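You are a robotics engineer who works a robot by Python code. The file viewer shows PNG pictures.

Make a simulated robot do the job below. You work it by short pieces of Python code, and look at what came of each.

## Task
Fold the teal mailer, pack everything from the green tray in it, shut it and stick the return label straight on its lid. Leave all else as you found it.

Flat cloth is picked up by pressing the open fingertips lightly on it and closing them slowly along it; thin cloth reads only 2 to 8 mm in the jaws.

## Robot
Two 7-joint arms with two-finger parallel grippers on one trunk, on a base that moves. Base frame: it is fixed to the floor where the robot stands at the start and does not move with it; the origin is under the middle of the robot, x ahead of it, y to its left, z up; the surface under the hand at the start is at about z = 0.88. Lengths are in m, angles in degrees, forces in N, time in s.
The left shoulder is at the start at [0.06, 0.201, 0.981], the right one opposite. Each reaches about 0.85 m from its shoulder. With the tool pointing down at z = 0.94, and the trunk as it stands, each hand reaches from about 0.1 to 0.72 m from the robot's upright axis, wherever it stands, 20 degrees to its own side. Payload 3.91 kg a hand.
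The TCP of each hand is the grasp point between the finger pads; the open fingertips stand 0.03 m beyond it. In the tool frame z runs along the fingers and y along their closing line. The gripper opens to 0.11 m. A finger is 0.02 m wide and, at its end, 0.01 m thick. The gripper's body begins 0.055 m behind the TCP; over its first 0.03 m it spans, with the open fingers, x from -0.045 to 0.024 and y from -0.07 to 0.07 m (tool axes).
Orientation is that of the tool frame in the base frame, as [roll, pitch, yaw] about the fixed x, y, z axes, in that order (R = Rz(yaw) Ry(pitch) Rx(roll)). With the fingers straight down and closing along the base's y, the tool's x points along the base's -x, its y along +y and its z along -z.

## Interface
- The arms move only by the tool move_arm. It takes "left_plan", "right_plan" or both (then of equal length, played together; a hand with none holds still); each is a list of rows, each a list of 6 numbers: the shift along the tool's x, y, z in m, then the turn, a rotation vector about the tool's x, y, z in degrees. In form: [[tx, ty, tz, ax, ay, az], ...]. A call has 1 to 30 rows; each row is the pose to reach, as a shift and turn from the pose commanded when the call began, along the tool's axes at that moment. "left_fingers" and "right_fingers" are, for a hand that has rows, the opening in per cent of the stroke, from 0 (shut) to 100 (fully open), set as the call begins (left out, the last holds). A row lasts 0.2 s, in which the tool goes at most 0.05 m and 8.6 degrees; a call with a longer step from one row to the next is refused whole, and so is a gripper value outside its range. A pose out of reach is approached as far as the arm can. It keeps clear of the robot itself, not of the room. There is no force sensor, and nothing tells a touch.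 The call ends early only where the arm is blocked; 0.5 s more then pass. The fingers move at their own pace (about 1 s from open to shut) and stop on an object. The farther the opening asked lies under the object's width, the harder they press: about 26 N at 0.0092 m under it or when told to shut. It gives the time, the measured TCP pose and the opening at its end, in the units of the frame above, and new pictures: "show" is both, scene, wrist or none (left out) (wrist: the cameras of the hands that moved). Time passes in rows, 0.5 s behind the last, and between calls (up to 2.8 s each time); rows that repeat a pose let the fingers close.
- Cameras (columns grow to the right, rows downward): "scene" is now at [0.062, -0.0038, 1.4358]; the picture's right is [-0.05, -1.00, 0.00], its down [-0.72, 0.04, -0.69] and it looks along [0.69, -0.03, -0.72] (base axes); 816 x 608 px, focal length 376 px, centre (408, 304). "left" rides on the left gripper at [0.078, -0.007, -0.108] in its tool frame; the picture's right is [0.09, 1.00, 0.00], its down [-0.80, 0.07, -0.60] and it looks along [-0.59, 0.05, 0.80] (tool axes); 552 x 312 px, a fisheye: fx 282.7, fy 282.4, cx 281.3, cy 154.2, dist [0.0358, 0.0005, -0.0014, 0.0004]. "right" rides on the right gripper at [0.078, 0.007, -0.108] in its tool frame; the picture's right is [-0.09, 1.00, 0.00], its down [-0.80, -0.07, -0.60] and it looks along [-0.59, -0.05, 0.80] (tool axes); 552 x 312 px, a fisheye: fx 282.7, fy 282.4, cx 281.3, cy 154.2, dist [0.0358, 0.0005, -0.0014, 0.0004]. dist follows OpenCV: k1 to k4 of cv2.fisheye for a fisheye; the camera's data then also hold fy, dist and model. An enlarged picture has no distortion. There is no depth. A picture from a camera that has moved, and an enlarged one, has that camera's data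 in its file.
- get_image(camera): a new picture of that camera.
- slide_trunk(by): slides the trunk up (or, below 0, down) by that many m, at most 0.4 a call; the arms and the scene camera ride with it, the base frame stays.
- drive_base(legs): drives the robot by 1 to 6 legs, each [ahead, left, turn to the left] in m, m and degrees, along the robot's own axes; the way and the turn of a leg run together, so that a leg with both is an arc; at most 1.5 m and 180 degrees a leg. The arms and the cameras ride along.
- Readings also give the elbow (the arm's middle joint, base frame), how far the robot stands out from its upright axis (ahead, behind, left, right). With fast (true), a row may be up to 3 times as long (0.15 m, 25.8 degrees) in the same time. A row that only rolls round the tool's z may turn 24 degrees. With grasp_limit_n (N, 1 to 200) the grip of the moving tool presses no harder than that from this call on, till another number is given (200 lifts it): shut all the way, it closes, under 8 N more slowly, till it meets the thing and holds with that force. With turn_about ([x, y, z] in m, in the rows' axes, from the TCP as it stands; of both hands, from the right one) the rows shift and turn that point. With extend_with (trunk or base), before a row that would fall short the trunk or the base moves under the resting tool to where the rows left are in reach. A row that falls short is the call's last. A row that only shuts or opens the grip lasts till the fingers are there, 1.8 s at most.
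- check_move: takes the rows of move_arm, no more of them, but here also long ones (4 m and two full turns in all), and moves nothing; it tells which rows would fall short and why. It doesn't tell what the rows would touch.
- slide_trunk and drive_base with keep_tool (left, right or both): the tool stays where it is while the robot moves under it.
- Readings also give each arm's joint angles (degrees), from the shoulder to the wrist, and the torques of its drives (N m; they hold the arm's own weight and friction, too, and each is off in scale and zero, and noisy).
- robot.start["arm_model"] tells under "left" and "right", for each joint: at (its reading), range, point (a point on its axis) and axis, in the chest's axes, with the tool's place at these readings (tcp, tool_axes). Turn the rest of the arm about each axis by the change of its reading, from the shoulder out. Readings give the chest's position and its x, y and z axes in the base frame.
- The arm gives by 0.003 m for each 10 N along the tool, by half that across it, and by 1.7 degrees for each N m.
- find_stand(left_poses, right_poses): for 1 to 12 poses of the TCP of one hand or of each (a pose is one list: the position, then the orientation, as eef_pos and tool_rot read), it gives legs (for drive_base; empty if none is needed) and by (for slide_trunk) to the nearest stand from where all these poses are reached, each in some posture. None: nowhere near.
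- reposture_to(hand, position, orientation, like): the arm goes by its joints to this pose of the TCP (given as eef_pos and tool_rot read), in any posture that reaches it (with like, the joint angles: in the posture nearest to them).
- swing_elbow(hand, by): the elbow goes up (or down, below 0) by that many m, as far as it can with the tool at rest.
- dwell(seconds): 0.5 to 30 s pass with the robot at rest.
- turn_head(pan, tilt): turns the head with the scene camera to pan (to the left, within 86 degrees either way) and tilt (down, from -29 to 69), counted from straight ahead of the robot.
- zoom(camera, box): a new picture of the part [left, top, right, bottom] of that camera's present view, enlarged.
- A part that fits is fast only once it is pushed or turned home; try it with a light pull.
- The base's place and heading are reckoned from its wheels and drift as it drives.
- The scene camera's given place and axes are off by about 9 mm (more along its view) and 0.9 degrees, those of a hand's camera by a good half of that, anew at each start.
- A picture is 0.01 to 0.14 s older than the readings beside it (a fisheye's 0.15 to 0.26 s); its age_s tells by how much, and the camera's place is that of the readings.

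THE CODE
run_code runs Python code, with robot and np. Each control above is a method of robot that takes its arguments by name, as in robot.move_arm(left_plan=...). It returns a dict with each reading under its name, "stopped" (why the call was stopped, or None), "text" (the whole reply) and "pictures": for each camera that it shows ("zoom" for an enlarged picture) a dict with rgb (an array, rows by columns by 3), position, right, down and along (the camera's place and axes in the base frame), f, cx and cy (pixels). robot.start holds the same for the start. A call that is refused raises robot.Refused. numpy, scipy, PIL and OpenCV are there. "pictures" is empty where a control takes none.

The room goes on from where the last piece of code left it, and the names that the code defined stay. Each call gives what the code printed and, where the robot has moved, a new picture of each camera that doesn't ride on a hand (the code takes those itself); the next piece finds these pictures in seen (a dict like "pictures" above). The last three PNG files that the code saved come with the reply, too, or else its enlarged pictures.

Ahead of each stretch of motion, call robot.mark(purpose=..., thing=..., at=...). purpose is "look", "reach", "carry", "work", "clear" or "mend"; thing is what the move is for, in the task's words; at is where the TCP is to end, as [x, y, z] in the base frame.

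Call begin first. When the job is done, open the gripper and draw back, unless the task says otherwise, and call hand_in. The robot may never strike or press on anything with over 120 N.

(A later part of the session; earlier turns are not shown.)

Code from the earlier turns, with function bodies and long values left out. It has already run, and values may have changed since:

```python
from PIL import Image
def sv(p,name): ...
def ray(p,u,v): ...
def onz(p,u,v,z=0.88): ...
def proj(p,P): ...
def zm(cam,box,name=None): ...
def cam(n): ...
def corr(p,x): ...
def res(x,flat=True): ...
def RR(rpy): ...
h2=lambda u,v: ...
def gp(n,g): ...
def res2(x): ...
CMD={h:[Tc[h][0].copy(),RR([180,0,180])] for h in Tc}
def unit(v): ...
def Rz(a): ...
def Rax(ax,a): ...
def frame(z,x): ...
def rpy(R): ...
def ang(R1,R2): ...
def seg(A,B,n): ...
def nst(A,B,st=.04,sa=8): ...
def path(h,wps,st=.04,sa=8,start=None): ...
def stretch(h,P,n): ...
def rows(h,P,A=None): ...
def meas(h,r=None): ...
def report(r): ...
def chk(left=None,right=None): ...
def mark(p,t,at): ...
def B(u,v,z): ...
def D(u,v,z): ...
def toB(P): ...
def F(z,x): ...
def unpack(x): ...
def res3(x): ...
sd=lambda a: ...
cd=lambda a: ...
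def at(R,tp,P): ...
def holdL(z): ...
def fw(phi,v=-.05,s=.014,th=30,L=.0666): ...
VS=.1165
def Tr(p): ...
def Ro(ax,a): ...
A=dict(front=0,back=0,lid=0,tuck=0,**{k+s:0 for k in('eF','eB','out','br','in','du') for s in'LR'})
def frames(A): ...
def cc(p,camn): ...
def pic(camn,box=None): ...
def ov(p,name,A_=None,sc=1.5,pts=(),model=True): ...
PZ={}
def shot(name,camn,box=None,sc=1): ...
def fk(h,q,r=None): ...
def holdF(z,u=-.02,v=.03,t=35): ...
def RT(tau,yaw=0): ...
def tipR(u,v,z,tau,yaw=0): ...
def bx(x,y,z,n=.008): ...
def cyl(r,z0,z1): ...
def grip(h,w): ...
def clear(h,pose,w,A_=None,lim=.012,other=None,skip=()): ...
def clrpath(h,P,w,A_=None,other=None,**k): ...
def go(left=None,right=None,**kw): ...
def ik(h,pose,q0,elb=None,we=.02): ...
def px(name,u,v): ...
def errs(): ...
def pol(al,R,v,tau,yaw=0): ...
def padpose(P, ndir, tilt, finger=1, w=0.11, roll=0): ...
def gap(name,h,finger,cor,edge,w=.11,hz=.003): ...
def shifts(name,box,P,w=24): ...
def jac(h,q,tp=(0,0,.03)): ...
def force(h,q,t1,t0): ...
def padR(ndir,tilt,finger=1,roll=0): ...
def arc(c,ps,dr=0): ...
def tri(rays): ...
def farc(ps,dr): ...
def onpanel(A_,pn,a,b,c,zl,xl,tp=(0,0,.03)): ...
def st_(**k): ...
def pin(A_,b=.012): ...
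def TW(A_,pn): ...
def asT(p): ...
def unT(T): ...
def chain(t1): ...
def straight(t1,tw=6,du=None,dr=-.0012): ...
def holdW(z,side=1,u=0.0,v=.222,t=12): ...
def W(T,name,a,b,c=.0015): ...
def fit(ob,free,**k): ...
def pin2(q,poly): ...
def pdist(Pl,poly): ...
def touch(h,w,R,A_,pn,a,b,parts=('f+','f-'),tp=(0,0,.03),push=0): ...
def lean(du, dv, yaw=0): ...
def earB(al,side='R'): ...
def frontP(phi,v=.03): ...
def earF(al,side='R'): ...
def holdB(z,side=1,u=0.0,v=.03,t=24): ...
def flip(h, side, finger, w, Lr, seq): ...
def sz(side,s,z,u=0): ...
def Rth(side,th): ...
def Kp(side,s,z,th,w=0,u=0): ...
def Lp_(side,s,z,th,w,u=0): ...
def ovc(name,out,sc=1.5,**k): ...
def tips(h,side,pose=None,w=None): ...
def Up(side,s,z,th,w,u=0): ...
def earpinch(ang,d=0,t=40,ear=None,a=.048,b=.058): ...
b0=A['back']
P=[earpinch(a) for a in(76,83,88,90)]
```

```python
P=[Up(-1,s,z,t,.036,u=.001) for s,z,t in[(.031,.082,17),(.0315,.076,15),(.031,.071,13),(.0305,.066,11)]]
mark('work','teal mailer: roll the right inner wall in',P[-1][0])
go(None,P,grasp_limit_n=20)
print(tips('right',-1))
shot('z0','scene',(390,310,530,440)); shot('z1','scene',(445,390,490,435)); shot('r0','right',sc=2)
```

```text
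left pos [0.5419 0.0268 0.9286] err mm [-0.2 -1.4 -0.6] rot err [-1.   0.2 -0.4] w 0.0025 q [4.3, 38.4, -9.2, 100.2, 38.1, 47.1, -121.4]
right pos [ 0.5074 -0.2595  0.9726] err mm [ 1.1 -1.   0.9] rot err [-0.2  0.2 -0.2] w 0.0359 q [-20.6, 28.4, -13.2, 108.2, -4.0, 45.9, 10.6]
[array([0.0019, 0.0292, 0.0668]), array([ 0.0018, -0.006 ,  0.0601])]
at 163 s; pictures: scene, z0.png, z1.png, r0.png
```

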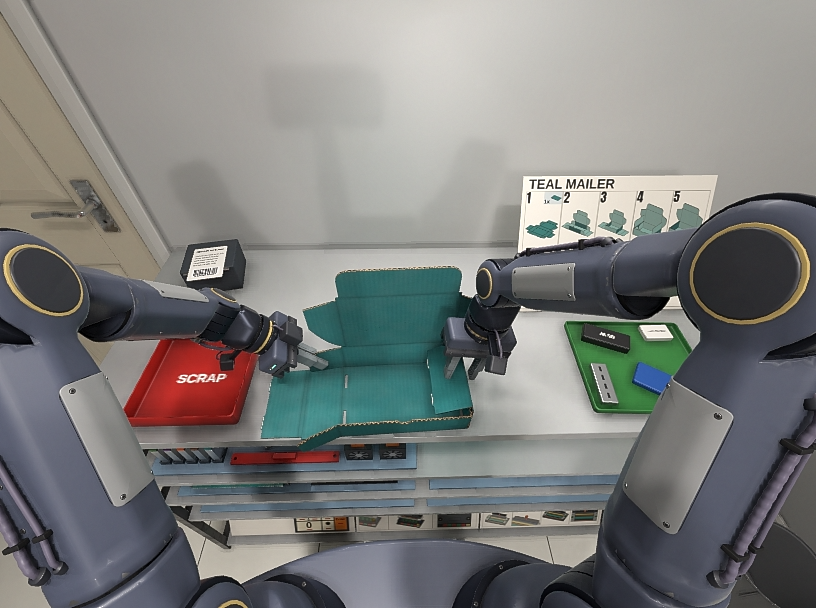

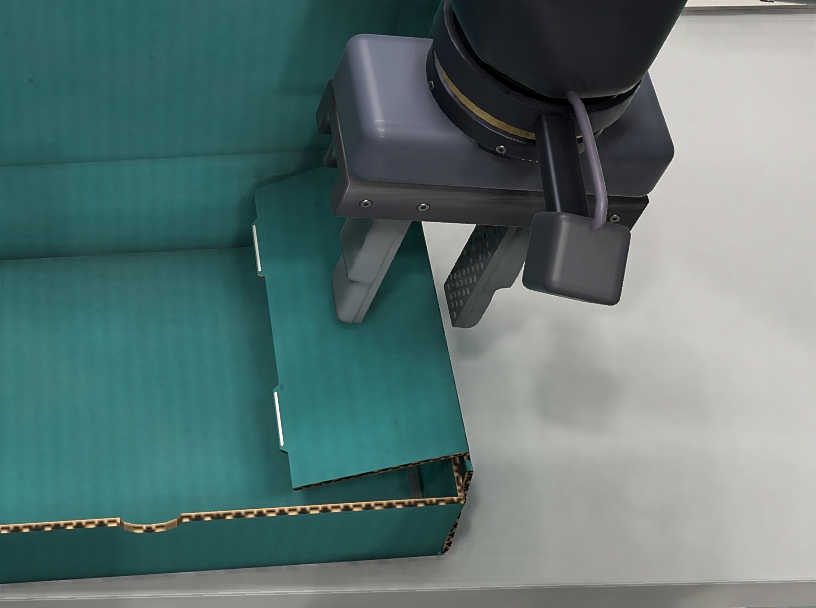

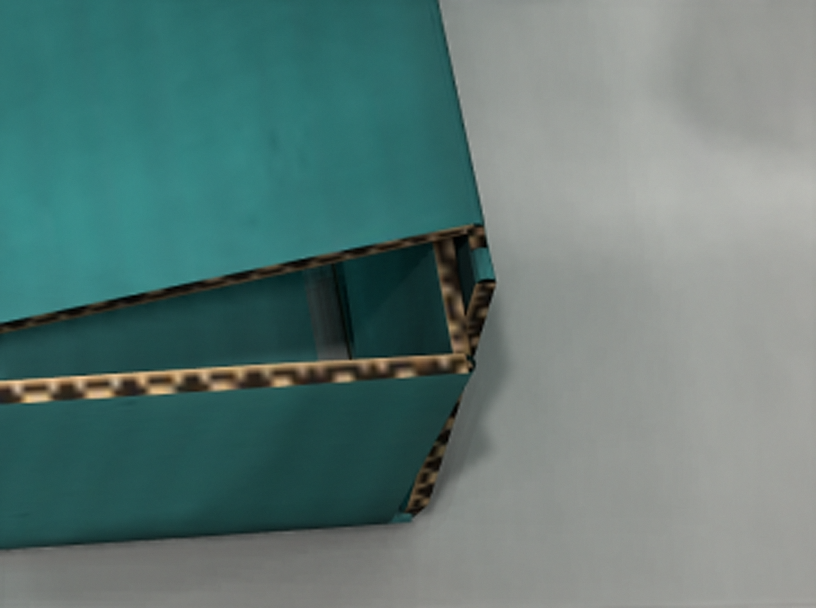

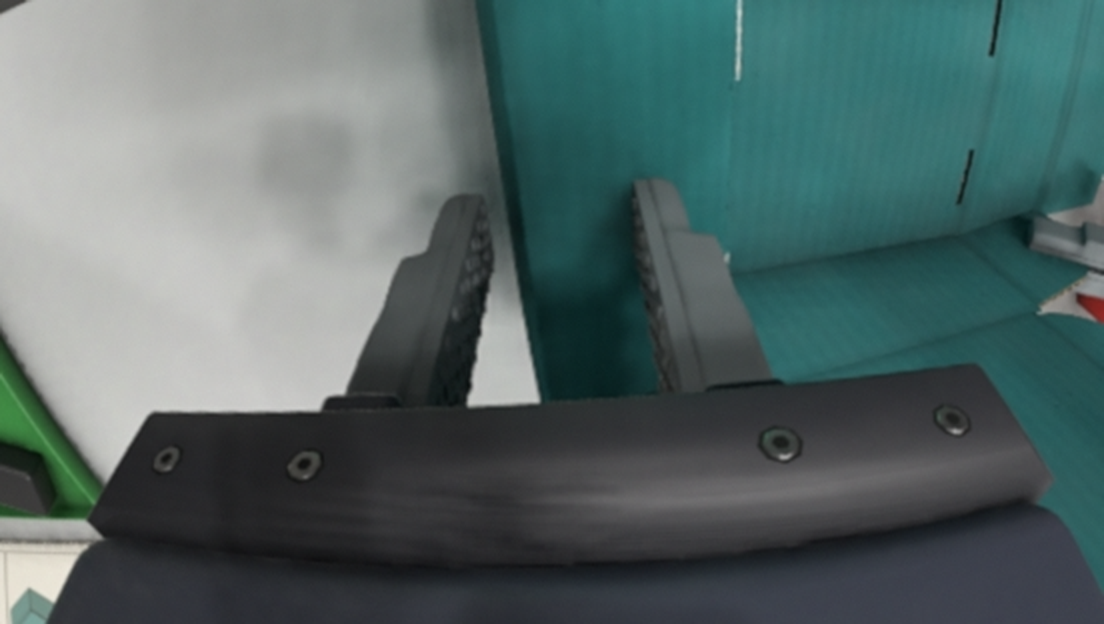

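```python
P=[Up(-1,s,z,t,.029,u=.001) for s,z,t in[(.029,.061,8),(.0275,.055,5),(.0265,.048,2),(.0265,.039,0),(.0265,.030,0)]]
print(clear('right',P[-1],.029,A_=st_(outR=90,brR=75,inR=82)))
mark('work','teal mailer: roll the right inner wall in',P[-1][0])
go(None,P,rf=26.4)
print(tips('right',-1))
shot('z0','scene',(390,310,530,440)); shot('z1','scene',(435,380,490,435)); shot('l0','left',(100,110,300,222))
```

```text
{'f+:inR': 0, 'f-:eFR': 1, 'f-:eBR': 10, 'f-:outR': 1, 'f-:brR': 2, 'f-:inR': 8}
left pos [0.541 0.026 0.929] err mm [-1.1 -2.2 -0.2] rot err [-0.9  0.2 -0.4] w 0.0025 q [4.3, 38.6, -9.1, 100.2, 38.2, 47.0, -121.5]
right pos [ 0.5059 -0.2511  0.9476] err mm [0.1 2.5 7.9] rot err [0.7 0.1 0.2] w 0.0315 q [-29.1, 34.6, -18.2, 107.9, -12.4, 44.2, 21.4]
[array([0.0013, 0.0306, 0.0381]), array([ 0.0014, -0.0009,  0.0377])]
at 166 s; pictures: scene, z0.png, z1.png, l0.png
```

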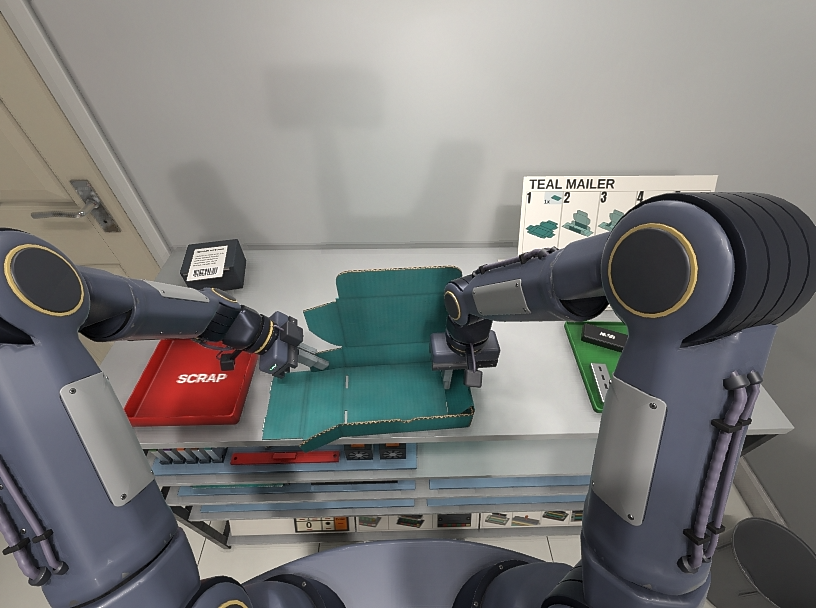

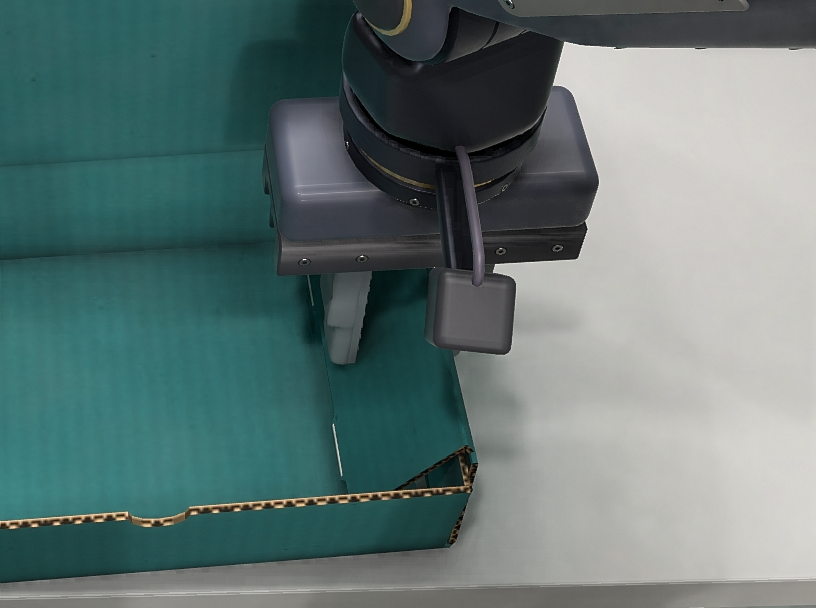

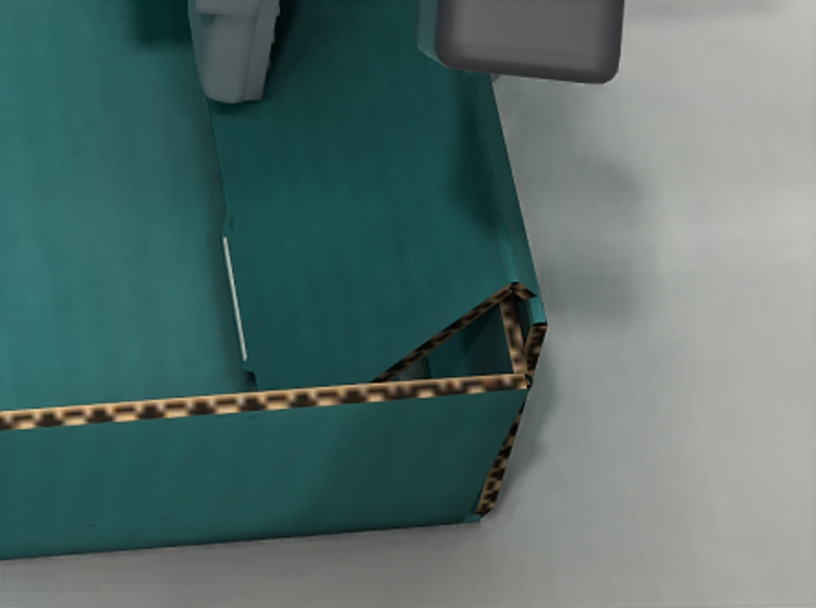

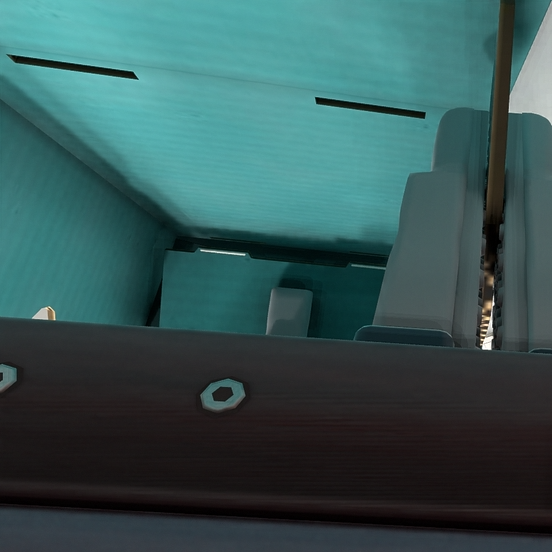

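```python
A.update(outR=90,brR=42,inR=103)
shot('z3','scene',(250,260,530,470))
fit([('z0','front',-.0666,-.1134,472,488),('z0','front',0,-.1134,449,546,-1),('z0','front',-.0666,None,60,523),('z0','front',0,None,60,578,-1),('z0','base',.0735,None,100,252,1),('z0','back',.0666,None,100,160,1),
('z1','outR',-.075,-.0685,540,323),('z1','inR',-.0715,0,515,288),('z1','inR',-.0715,None,400,364),('z1','inR',-.0547,-.065,250,372),('l0','base',.0547,.1095,425,115),('l0','base',-.0547,.1095,10,57),('z1','eFR',-.0645,None,508,320)],['front','back','outR','brR','inR','eFR'])
ovc('z1','o1',1.3); ovc('z3','o2',1.5); print(tips('right',-1)); shot('r0','right',sc=2); ovc('r0','o3',2)
```

```text
shift mm,deg [ 2.1 -1.3  0.9] {'front': 80.4, 'back': 89.5, 'outR': 90.0, 'brR': 56.1, 'inR': 92.1, 'eFR': 94.4} res mm [ 1.1  0.1 -0.6  0.9  0.3 -1.   0.9 -0.  -0.4 -1.2  0.2 -0.2  0.8 -0.3  0.1 -0.1 -1.   0.5 -0.6  0. ]
{'c': array([ 0.4952, -0.1512,  0.8797]), 'yaw': 7.29771365295682}
[array([-0.0019,  0.0322,  0.0381]), array([-0.0023,  0.0007,  0.0377])]
at 166 s; pictures: o2.png, r0.png, o3.png
```

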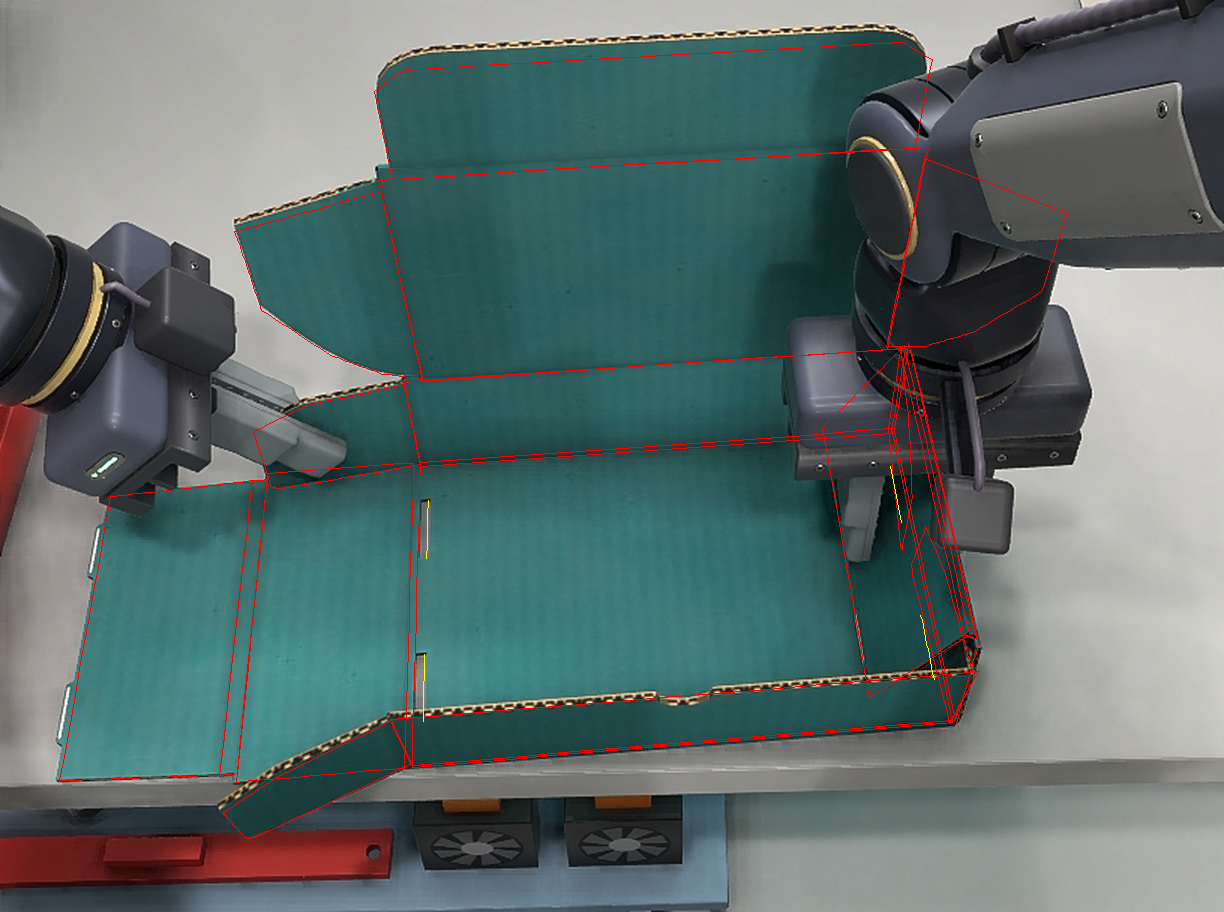

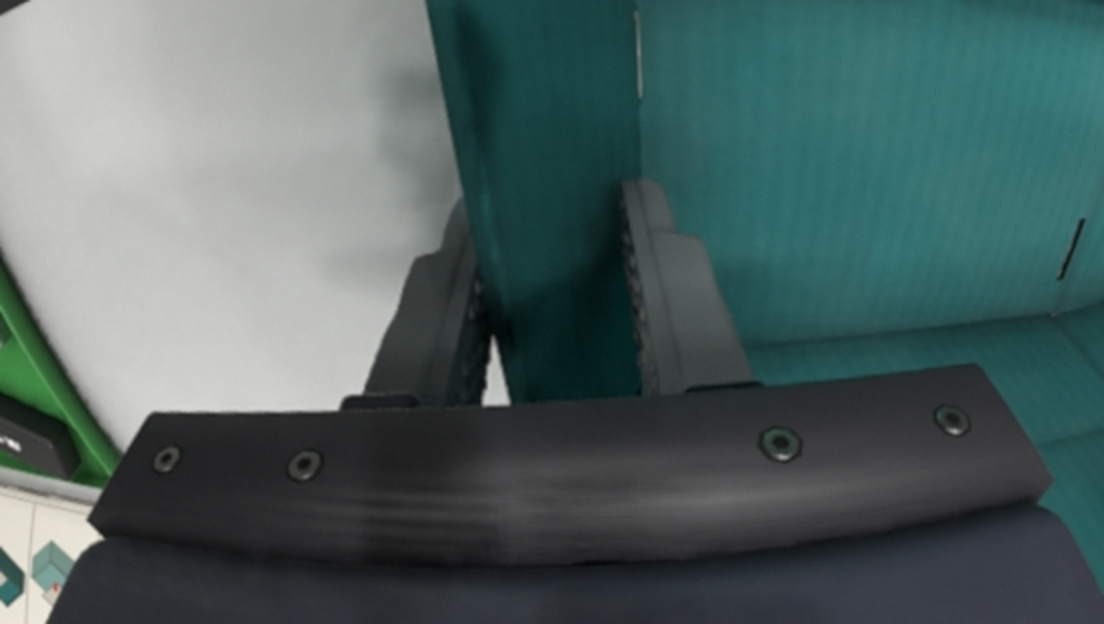

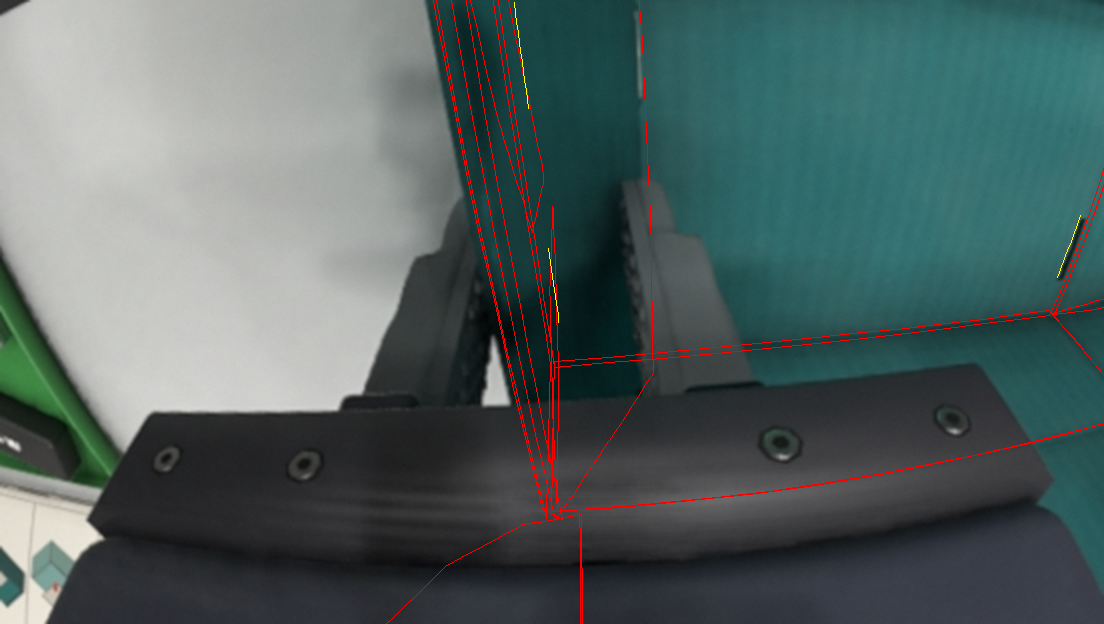

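```python
P=[Lp_(-1,-.001,z,0,w,u=-.002) for z,w in[(.038,.028),(.037,.0235),(.036,.019),(.035,.0145),(.035,.0105),(.035,.0095)]]
mark('work','teal mailer: press the right inner wall out against the ears',P[-1][0])
go(None,P,rf=0,grasp_limit_n=7.5)
print(tips('right',-1))
shot('z0','scene',(390,310,530,440)); shot('z1','scene',(435,380,490,435)); shot('l0','left',(130,110,270,200))
```

```text
left pos [0.542  0.0225 0.9278] err mm [-0.1 -5.7 -1.4] rot err [-0.8  0.3 -1. ] w 0.0025 q [3.8, 38.3, -9.2, 100.5, 37.9, 46.9, -121.3]
right pos [ 0.5075 -0.2624  0.9438] err mm [-0.1  0.9 -0.9] rot err [ 0.3 -0.2 -0.2] w 0.0212 q [-28.3, 34.2, -18.5, 108.7, -13.2, 43.3, 20.3]
[array([-0.0018,  0.0154,  0.0342]), array([-0.0019, -0.0058,  0.034 ])]
at 169 s; pictures: scene, z0.png, z1.png, l0.png
```

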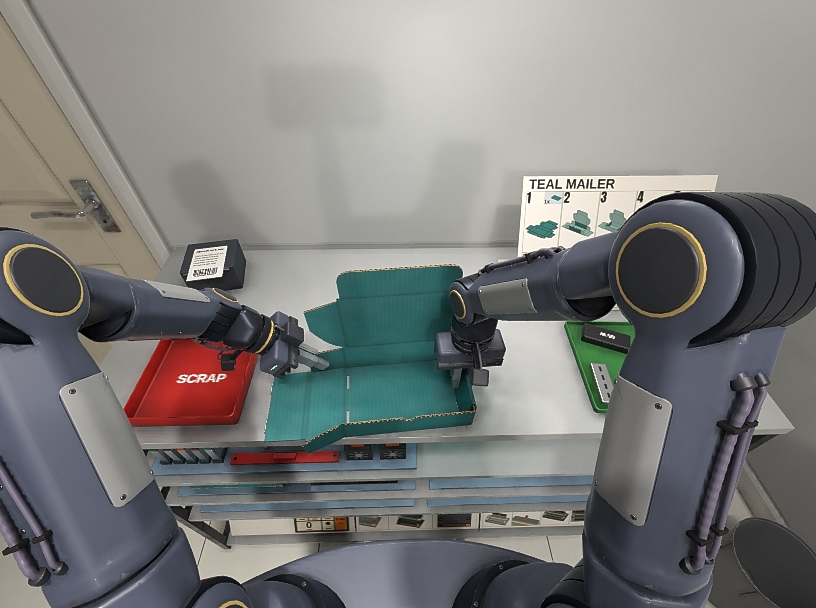

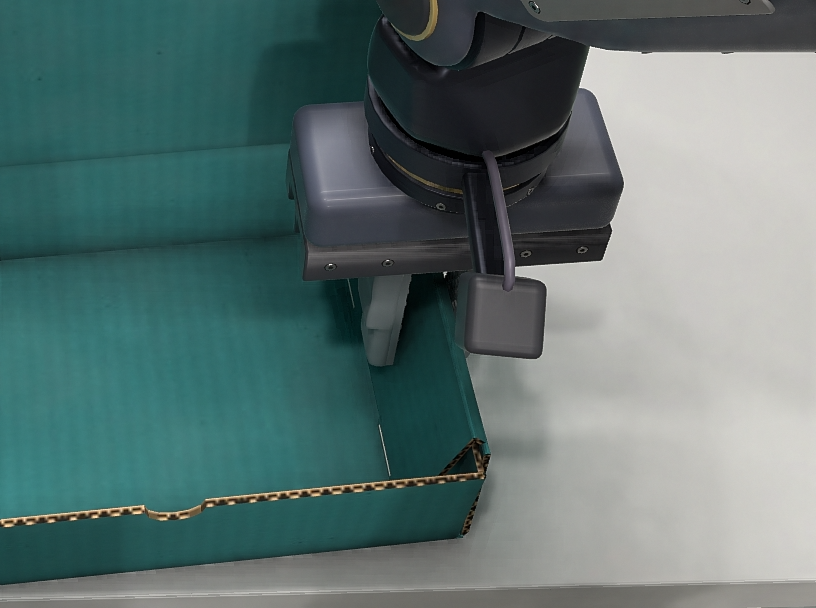

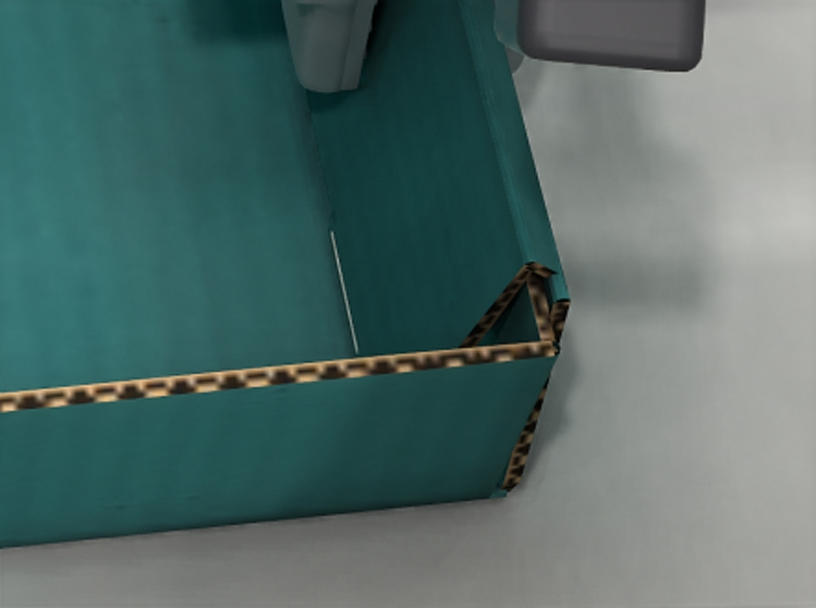

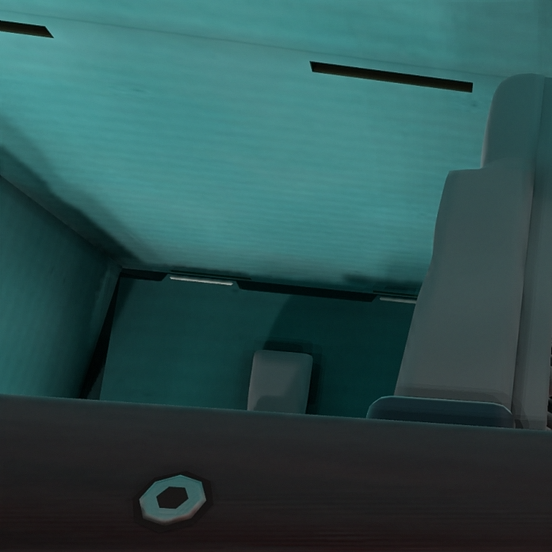

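```python
shot('l1','left',(150,140,215,190)); shot('r0','right',sc=2); shot('r1','right',(230,0,350,120))
A.update(brR=52,inR=108)
fit([('z0','front',-.0666,-.1134,484,475),('z0','front',0,-.1134,461,537,-1),('z0','front',-.0666,None,60,519),('z0','front',0,None,60,578,-1),('z0','base',.0735,None,100,251,1),('z0','back',.0666,None,100,159,1),
('z1','outR',-.075,-.0685,562,301),('z1','inR',-.0715,0,531,267),('z1','inR',-.0715,None,472,338),('l0','inR',-.0682,-.065,121,276,-1),('l0','base',.0547,.1095,472,87),('l0','base',-.0237,.1095,50,31),('z1','eFR',-.0645,None,536,290),('z1','inR',None,-.065,318,150,-1)],['front','back','outR','brR','inR','eFR'])
T=frames(A)
for n,a,b in(('outR',0,-.0685),('inR',0,0),('inR',0,-.065),('inR',0,-.069),('eBR',.0615,-.044),('eFR',-.0615,-.044)):
    q=(T[n]@np.array([a,b,0,1]))[:3]; print(n,np.round([q[0],VS+q[1],q[2]],4))
print(tips('right',-1)); ovc('l1','o1',1.6); errs()
```

```text
shift mm,deg [ 2.8 -3.7  1. ] {'front': 81.1, 'back': 90.3, 'outR': 91.0, 'brR': 70.2, 'inR': 97.3, 'eFR': 93.2} res mm [ 0.9  0.2 -1.1  0.5  0.4 -0.2  1.6  0.  -0.8 -1.9 -0.  -0.4  1.4 -1.3 -0.4 -0.7 -0.1 -0.1  0.6  0.   0.1]
{'c': array([ 0.498 , -0.1549,  0.8797]), 'yaw': 8.346999237055297}
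outR [0.     0.0012 0.07  ]
inR [0.     0.0078 0.0722]
inR [0.     0.0208 0.0086]
inR [0.     0.0216 0.0046]
eBR [0.0309 0.0069 0.0628]
eFR [-0.0412  0.0055  0.0691]
[array([-0.0059,  0.0195,  0.0342]), array([-0.0064, -0.0017,  0.034 ])]
left cam err [-1.1 -2.7  0.7] torq [-1.14, -15.02, -0.57, -5.54, 0.06, -0.99, 0.14]
right cam err [-0.7  2.3 -0.3] torq [-1.19, -11.44, -1.81, -3.58, -0.9, 1.09, -0.11]
at 169 s; pictures: r0.png, r1.png, o1.png
```

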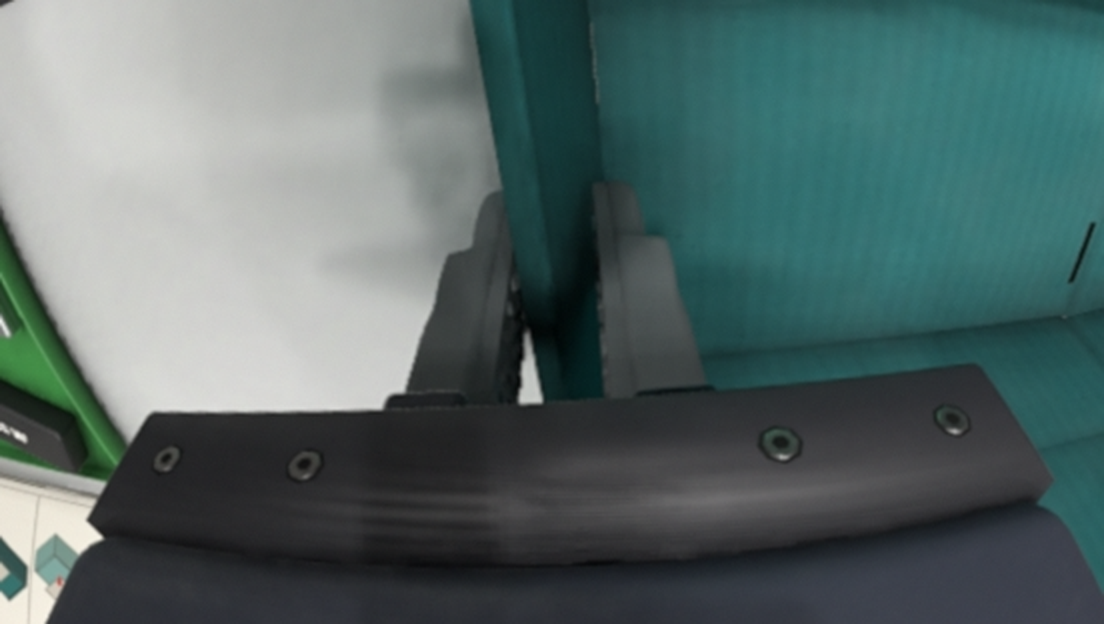

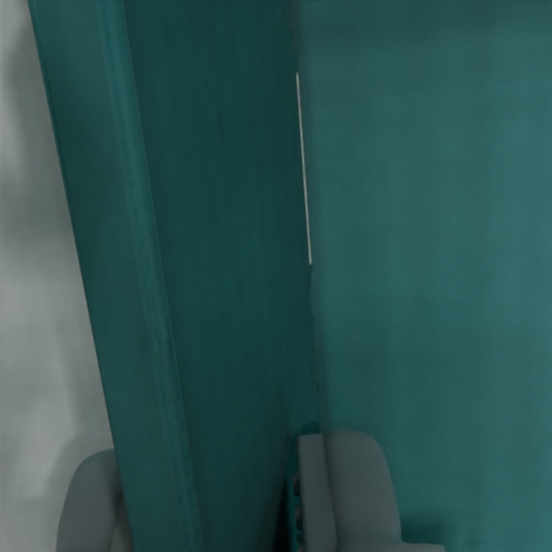

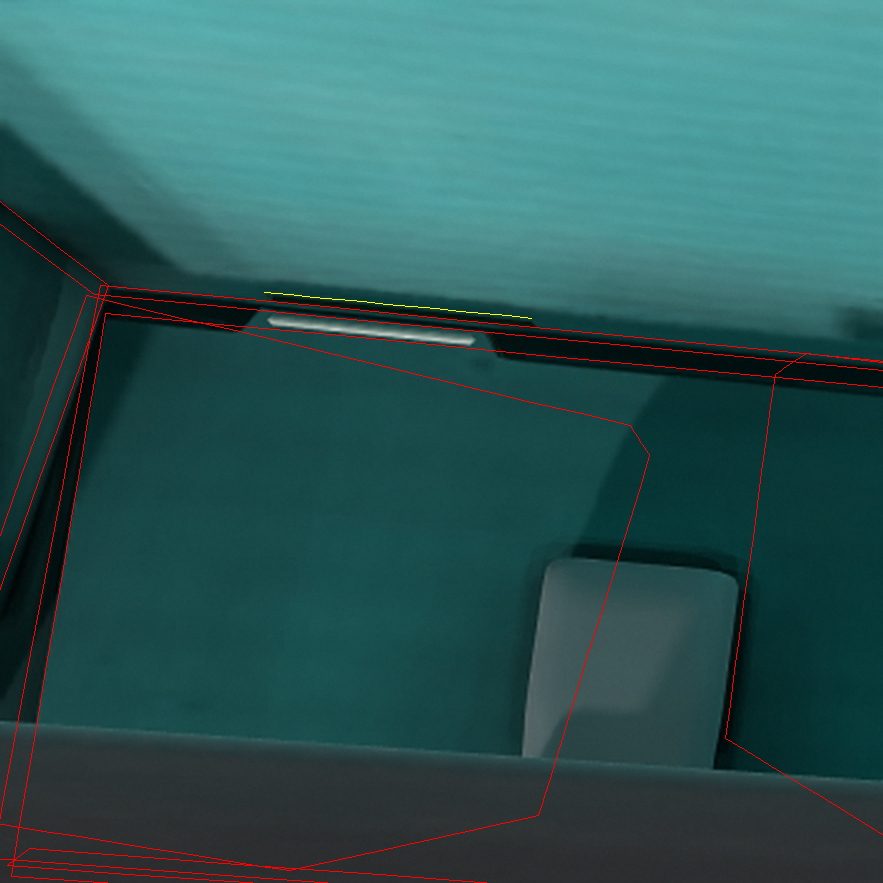

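```python
go(None,[tuple(CMD['right'])]*3,rf=0,grasp_limit_n=22)
print(tips('right',-1))
shot('z0','scene',(390,310,530,440)); shot('z1','scene',(435,380,490,435)); shot('l1','left',(150,135,240,190))
```

```text
left pos [0.5413 0.0259 0.9292] err mm [-0.8 -2.3  0. ] rot err [-0.6  0.1 -0.5] w 0.0024 q [4.1, 38.2, -9.2, 100.5, 38.1, 46.7, -121.3]
right pos [ 0.5068 -0.264   0.9426] err mm [-0.8 -0.7 -2.1] rot err [0.1 0.4 0. ] w 0.0088 q [-27.9, 34.4, -18.5, 108.5, -13.1, 43.8, 19.8]
[array([-0.0073,  0.0118,  0.0329]), array([-0.0075,  0.003 ,  0.0329])]
at 171 s; pictures: scene, z0.png, z1.png, l1.png
```

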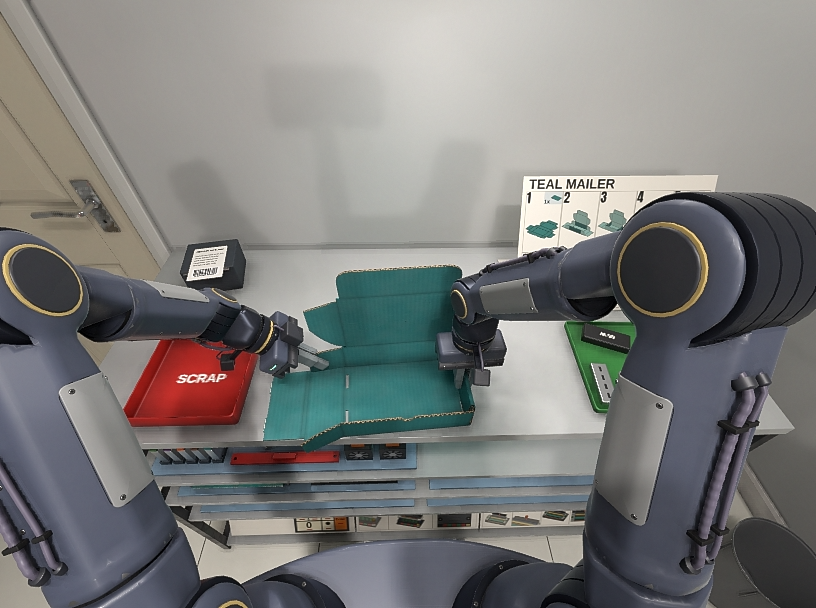

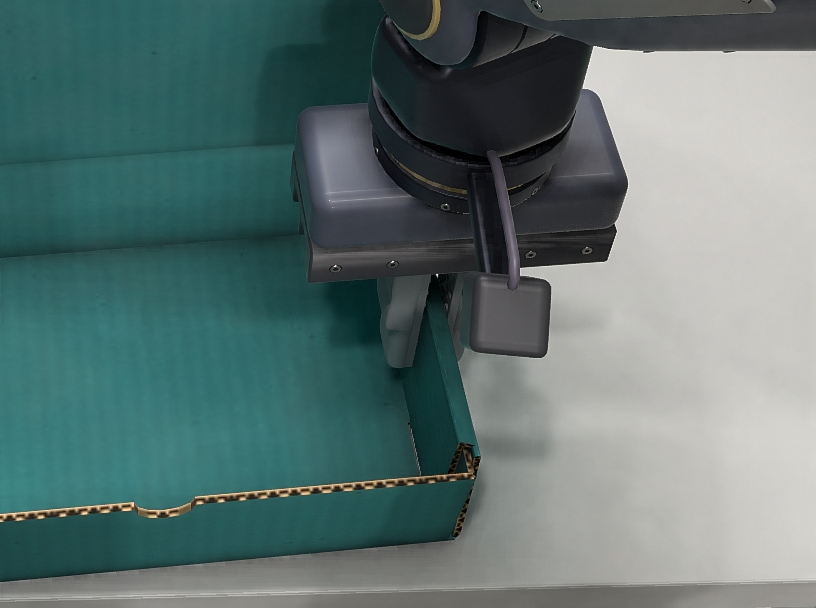

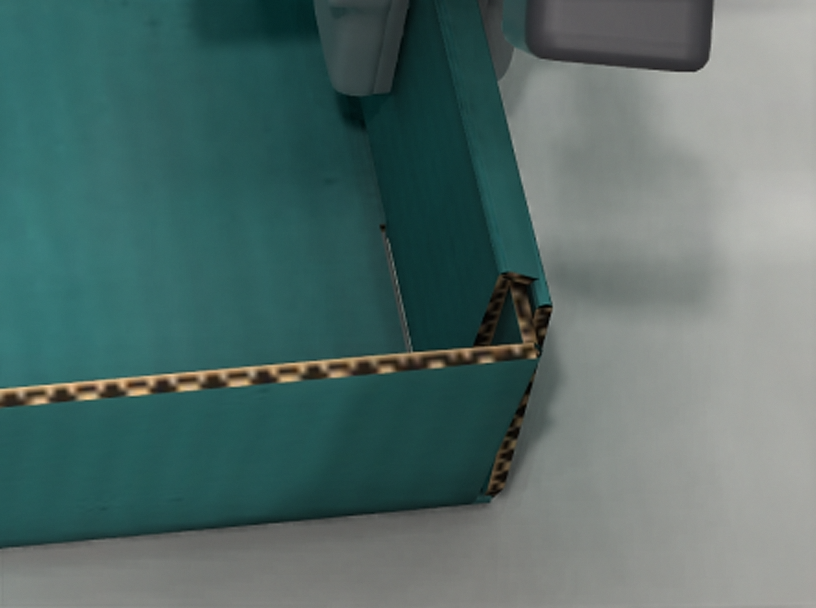

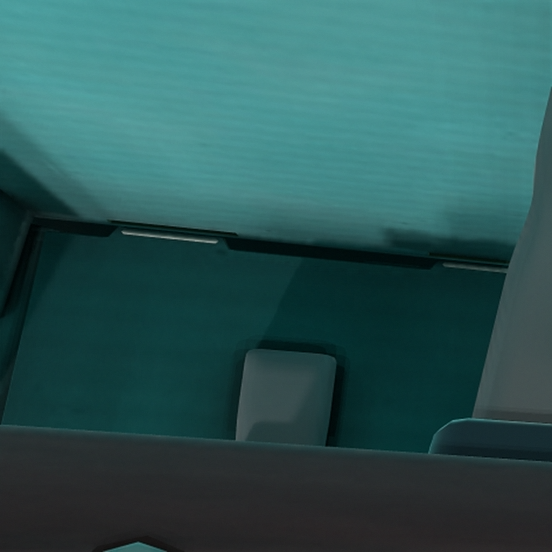

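```python
p0,R0=CMD['right']
P=[(p0+np.array([0,0,-d]),R0) for d in(.006,.012,.017,.02)]
mark('work','teal mailer: press the right inner wall down so its tabs drop into the slots',P[-1][0])
r=go(None,P,grasp_limit_n=16)
print(r['text'][-200:]); print(tips('right',-1))
shot('z0','scene',(390,310,530,440)); shot('z1','scene',(435,380,490,435)); shot('l1','left',(150,135,240,190))
```

```text
left pos [0.5408 0.0263 0.9289] err mm [-1.3 -1.9 -0.3] rot err [-0.6  0.2 -0.5] w 0.0024 q [4.0, 38.4, -9.4, 100.3, 37.9, 46.8, -121.2]
right pos [ 0.5069 -0.2632  0.9291] err mm [-0.7  0.1  4.4] rot err [-0.1  0.1  0.2] w 0.0088 q [-27.4, 36.3, -18.6, 108.8, -13.4, 41.4, 20.0]
ands out: [0.542, 0.287, 0.367, 0.295]
chest position: [0.0688, -0.1702, 1.0827]
chest axes: [[0.9961, 0.0887, -0.0011], [-0.0887, 0.9961, -0.0004], [0.0011, 0.0005, 1.0]]
head pan, tilt: [-2.8, 45.9]
[array([-0.0069,  0.0124,  0.0194]), array([-0.0071,  0.0036,  0.0194])]
at 172 s; pictures: scene, z0.png, z1.png, l1.png
```

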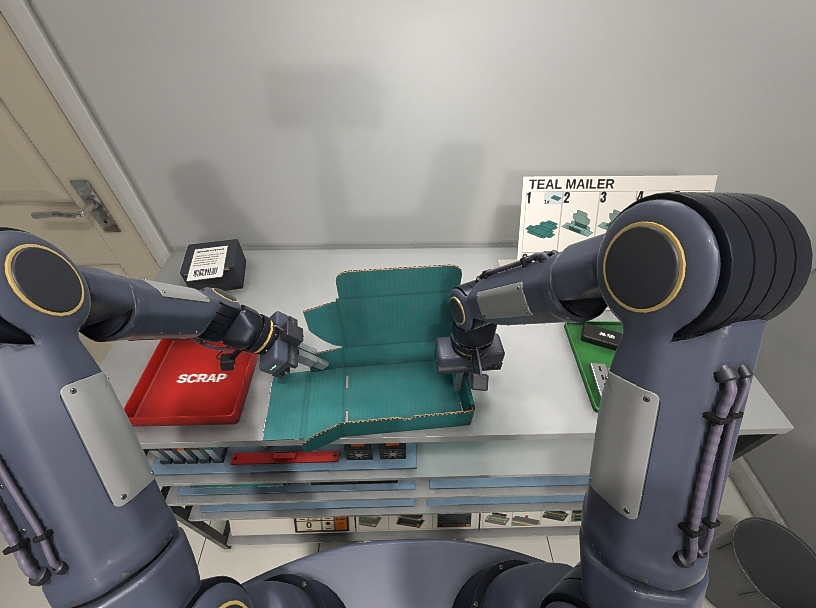

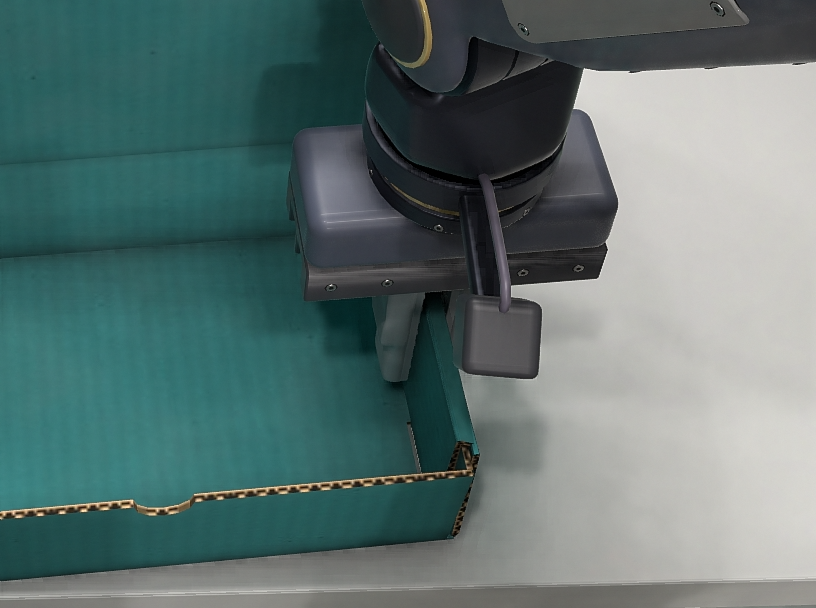

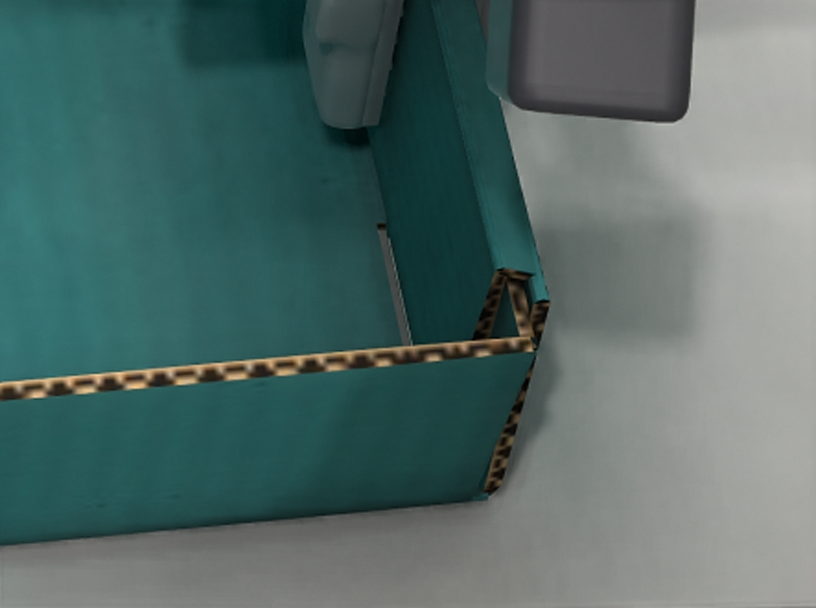

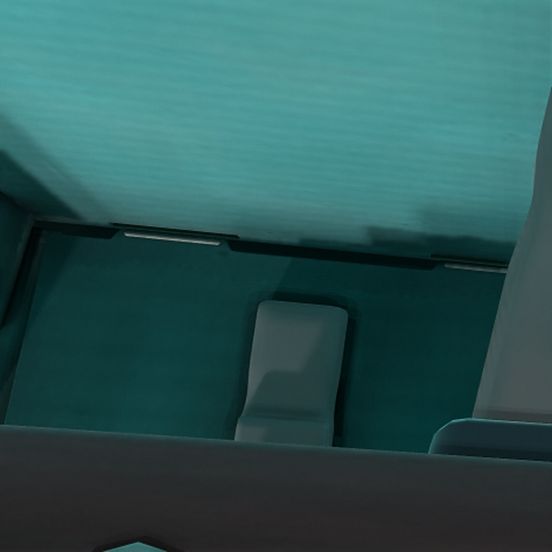

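```python
def crop(name,box,out,sc=4,gain=1.8):
    a=PZ[name]['rgb'][box[1]:box[3],box[0]:box[2]].astype(float)*gain
    im=Image.fromarray(np.clip(a,0,255).astype(np.uint8)); im.resize((im.width*sc,im.height*sc),Image.BICUBIC).save(out+'.png')
shot('l1','left',(150,135,240,190)); shot('z1','scene',(410,350,512,450)); shot('r1','right',(225,0,315,90))
crop('l1',(10,190,290,290),'c1',4,2.6); crop('z1',(380,240,560,450),'c2',5,1.6); crop('r1',(150,0,500,400),'c3',2,2)
```

```text
at 172 s; pictures: c1.png, c2.png, c3.png
```

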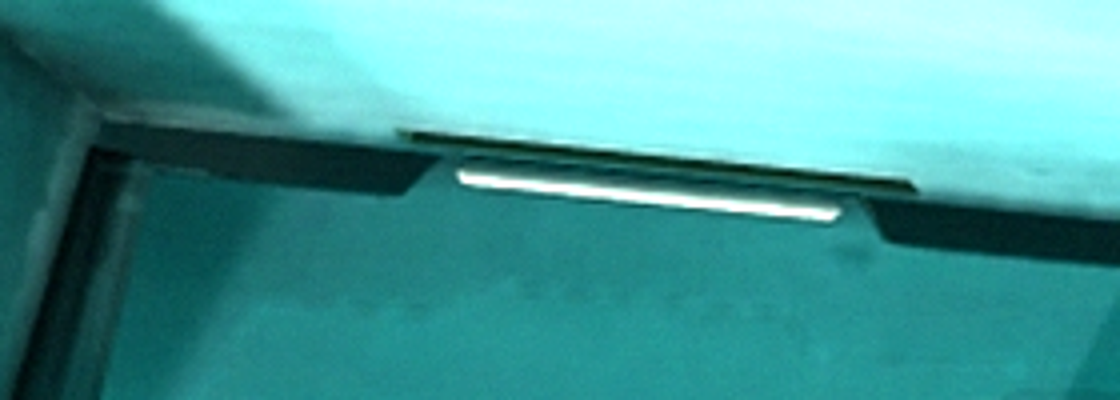

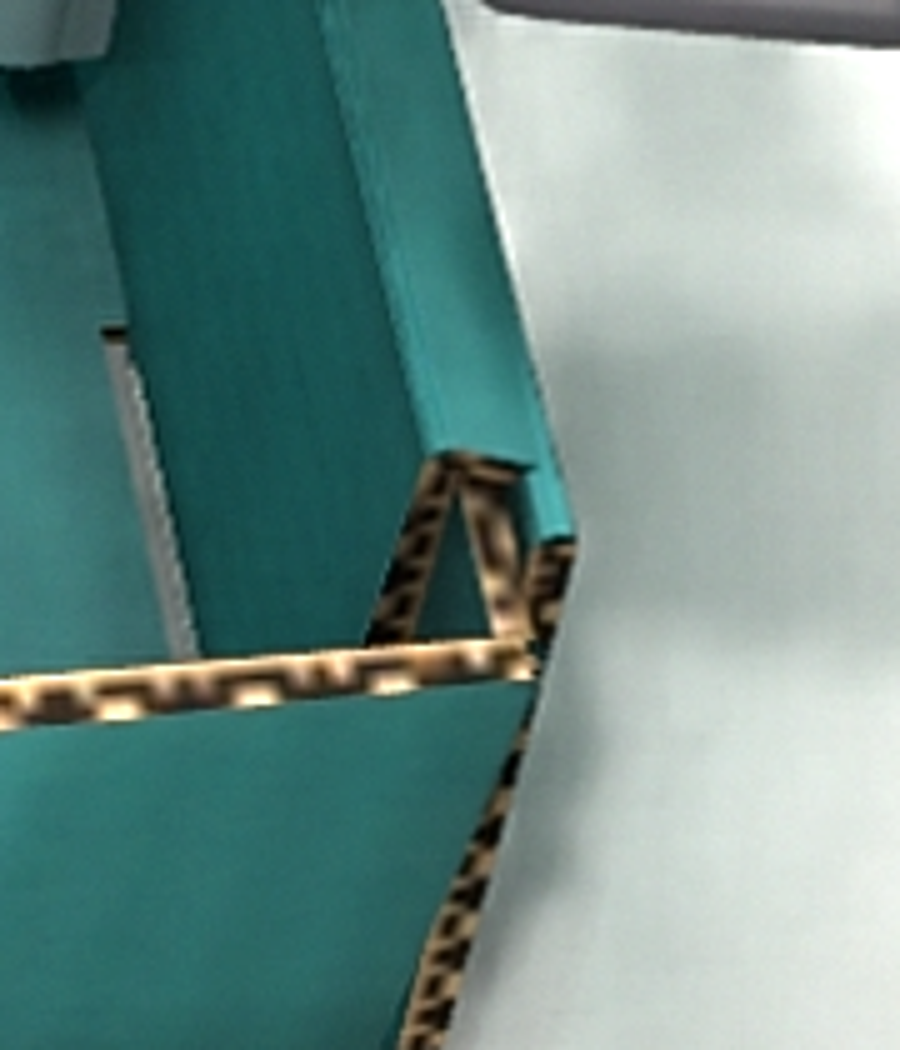

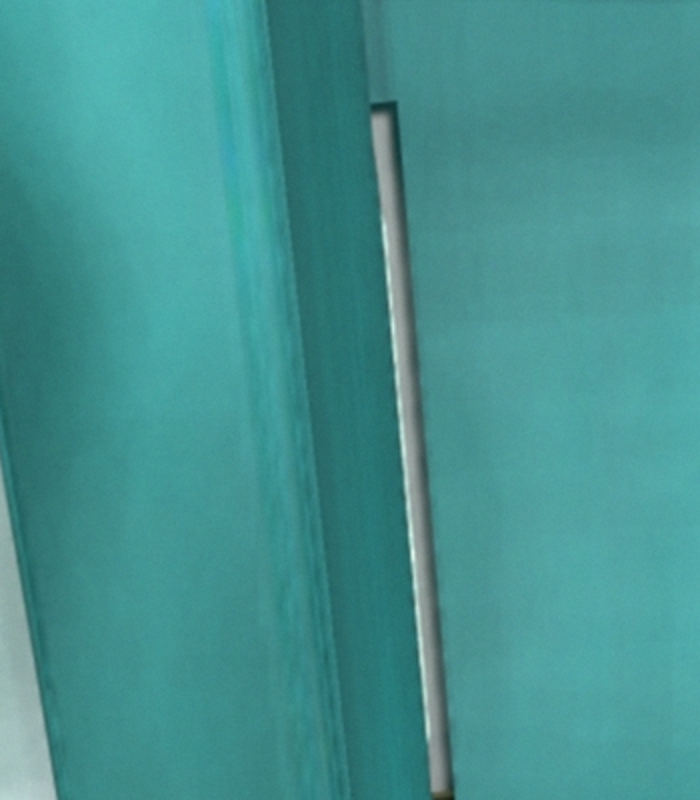

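```python
mark('clear','teal mailer: let go of the left back ear',CMD['left'][0])
P=[tuple(CMD['left']),earpinch(90,.004)]
P=[tuple(CMD['left']),(CMD['left'][0]-CMD['left'][1][:,2]*.006,CMD['left'][1])]
go(P,None,lf=32,grasp_limit_n=200)
shot('z3','scene',(250,260,530,470)); shot('z1','scene',(410,350,512,450)); shot('l1','left',(130,125,260,200)); ovc('z3','o1',1.5)
```

```text
left pos [0.5411 0.0317 0.9346] err mm [-0.  -0.2  0.8] rot err [0.1 0.  0.1] w 0.0354 q [3.6, 37.3, -9.9, 100.5, 37.3, 46.8, -120.3]
right pos [ 0.5069 -0.2631  0.9291] err mm [-0.7  0.2  4.4] rot err [-0.2  0.1  0.1] w 0.0087 q [-27.5, 36.3, -18.6, 108.8, -13.5, 41.4, 20.1]
at 174 s; pictures: scene, z1.png, l1.png, o1.png
```

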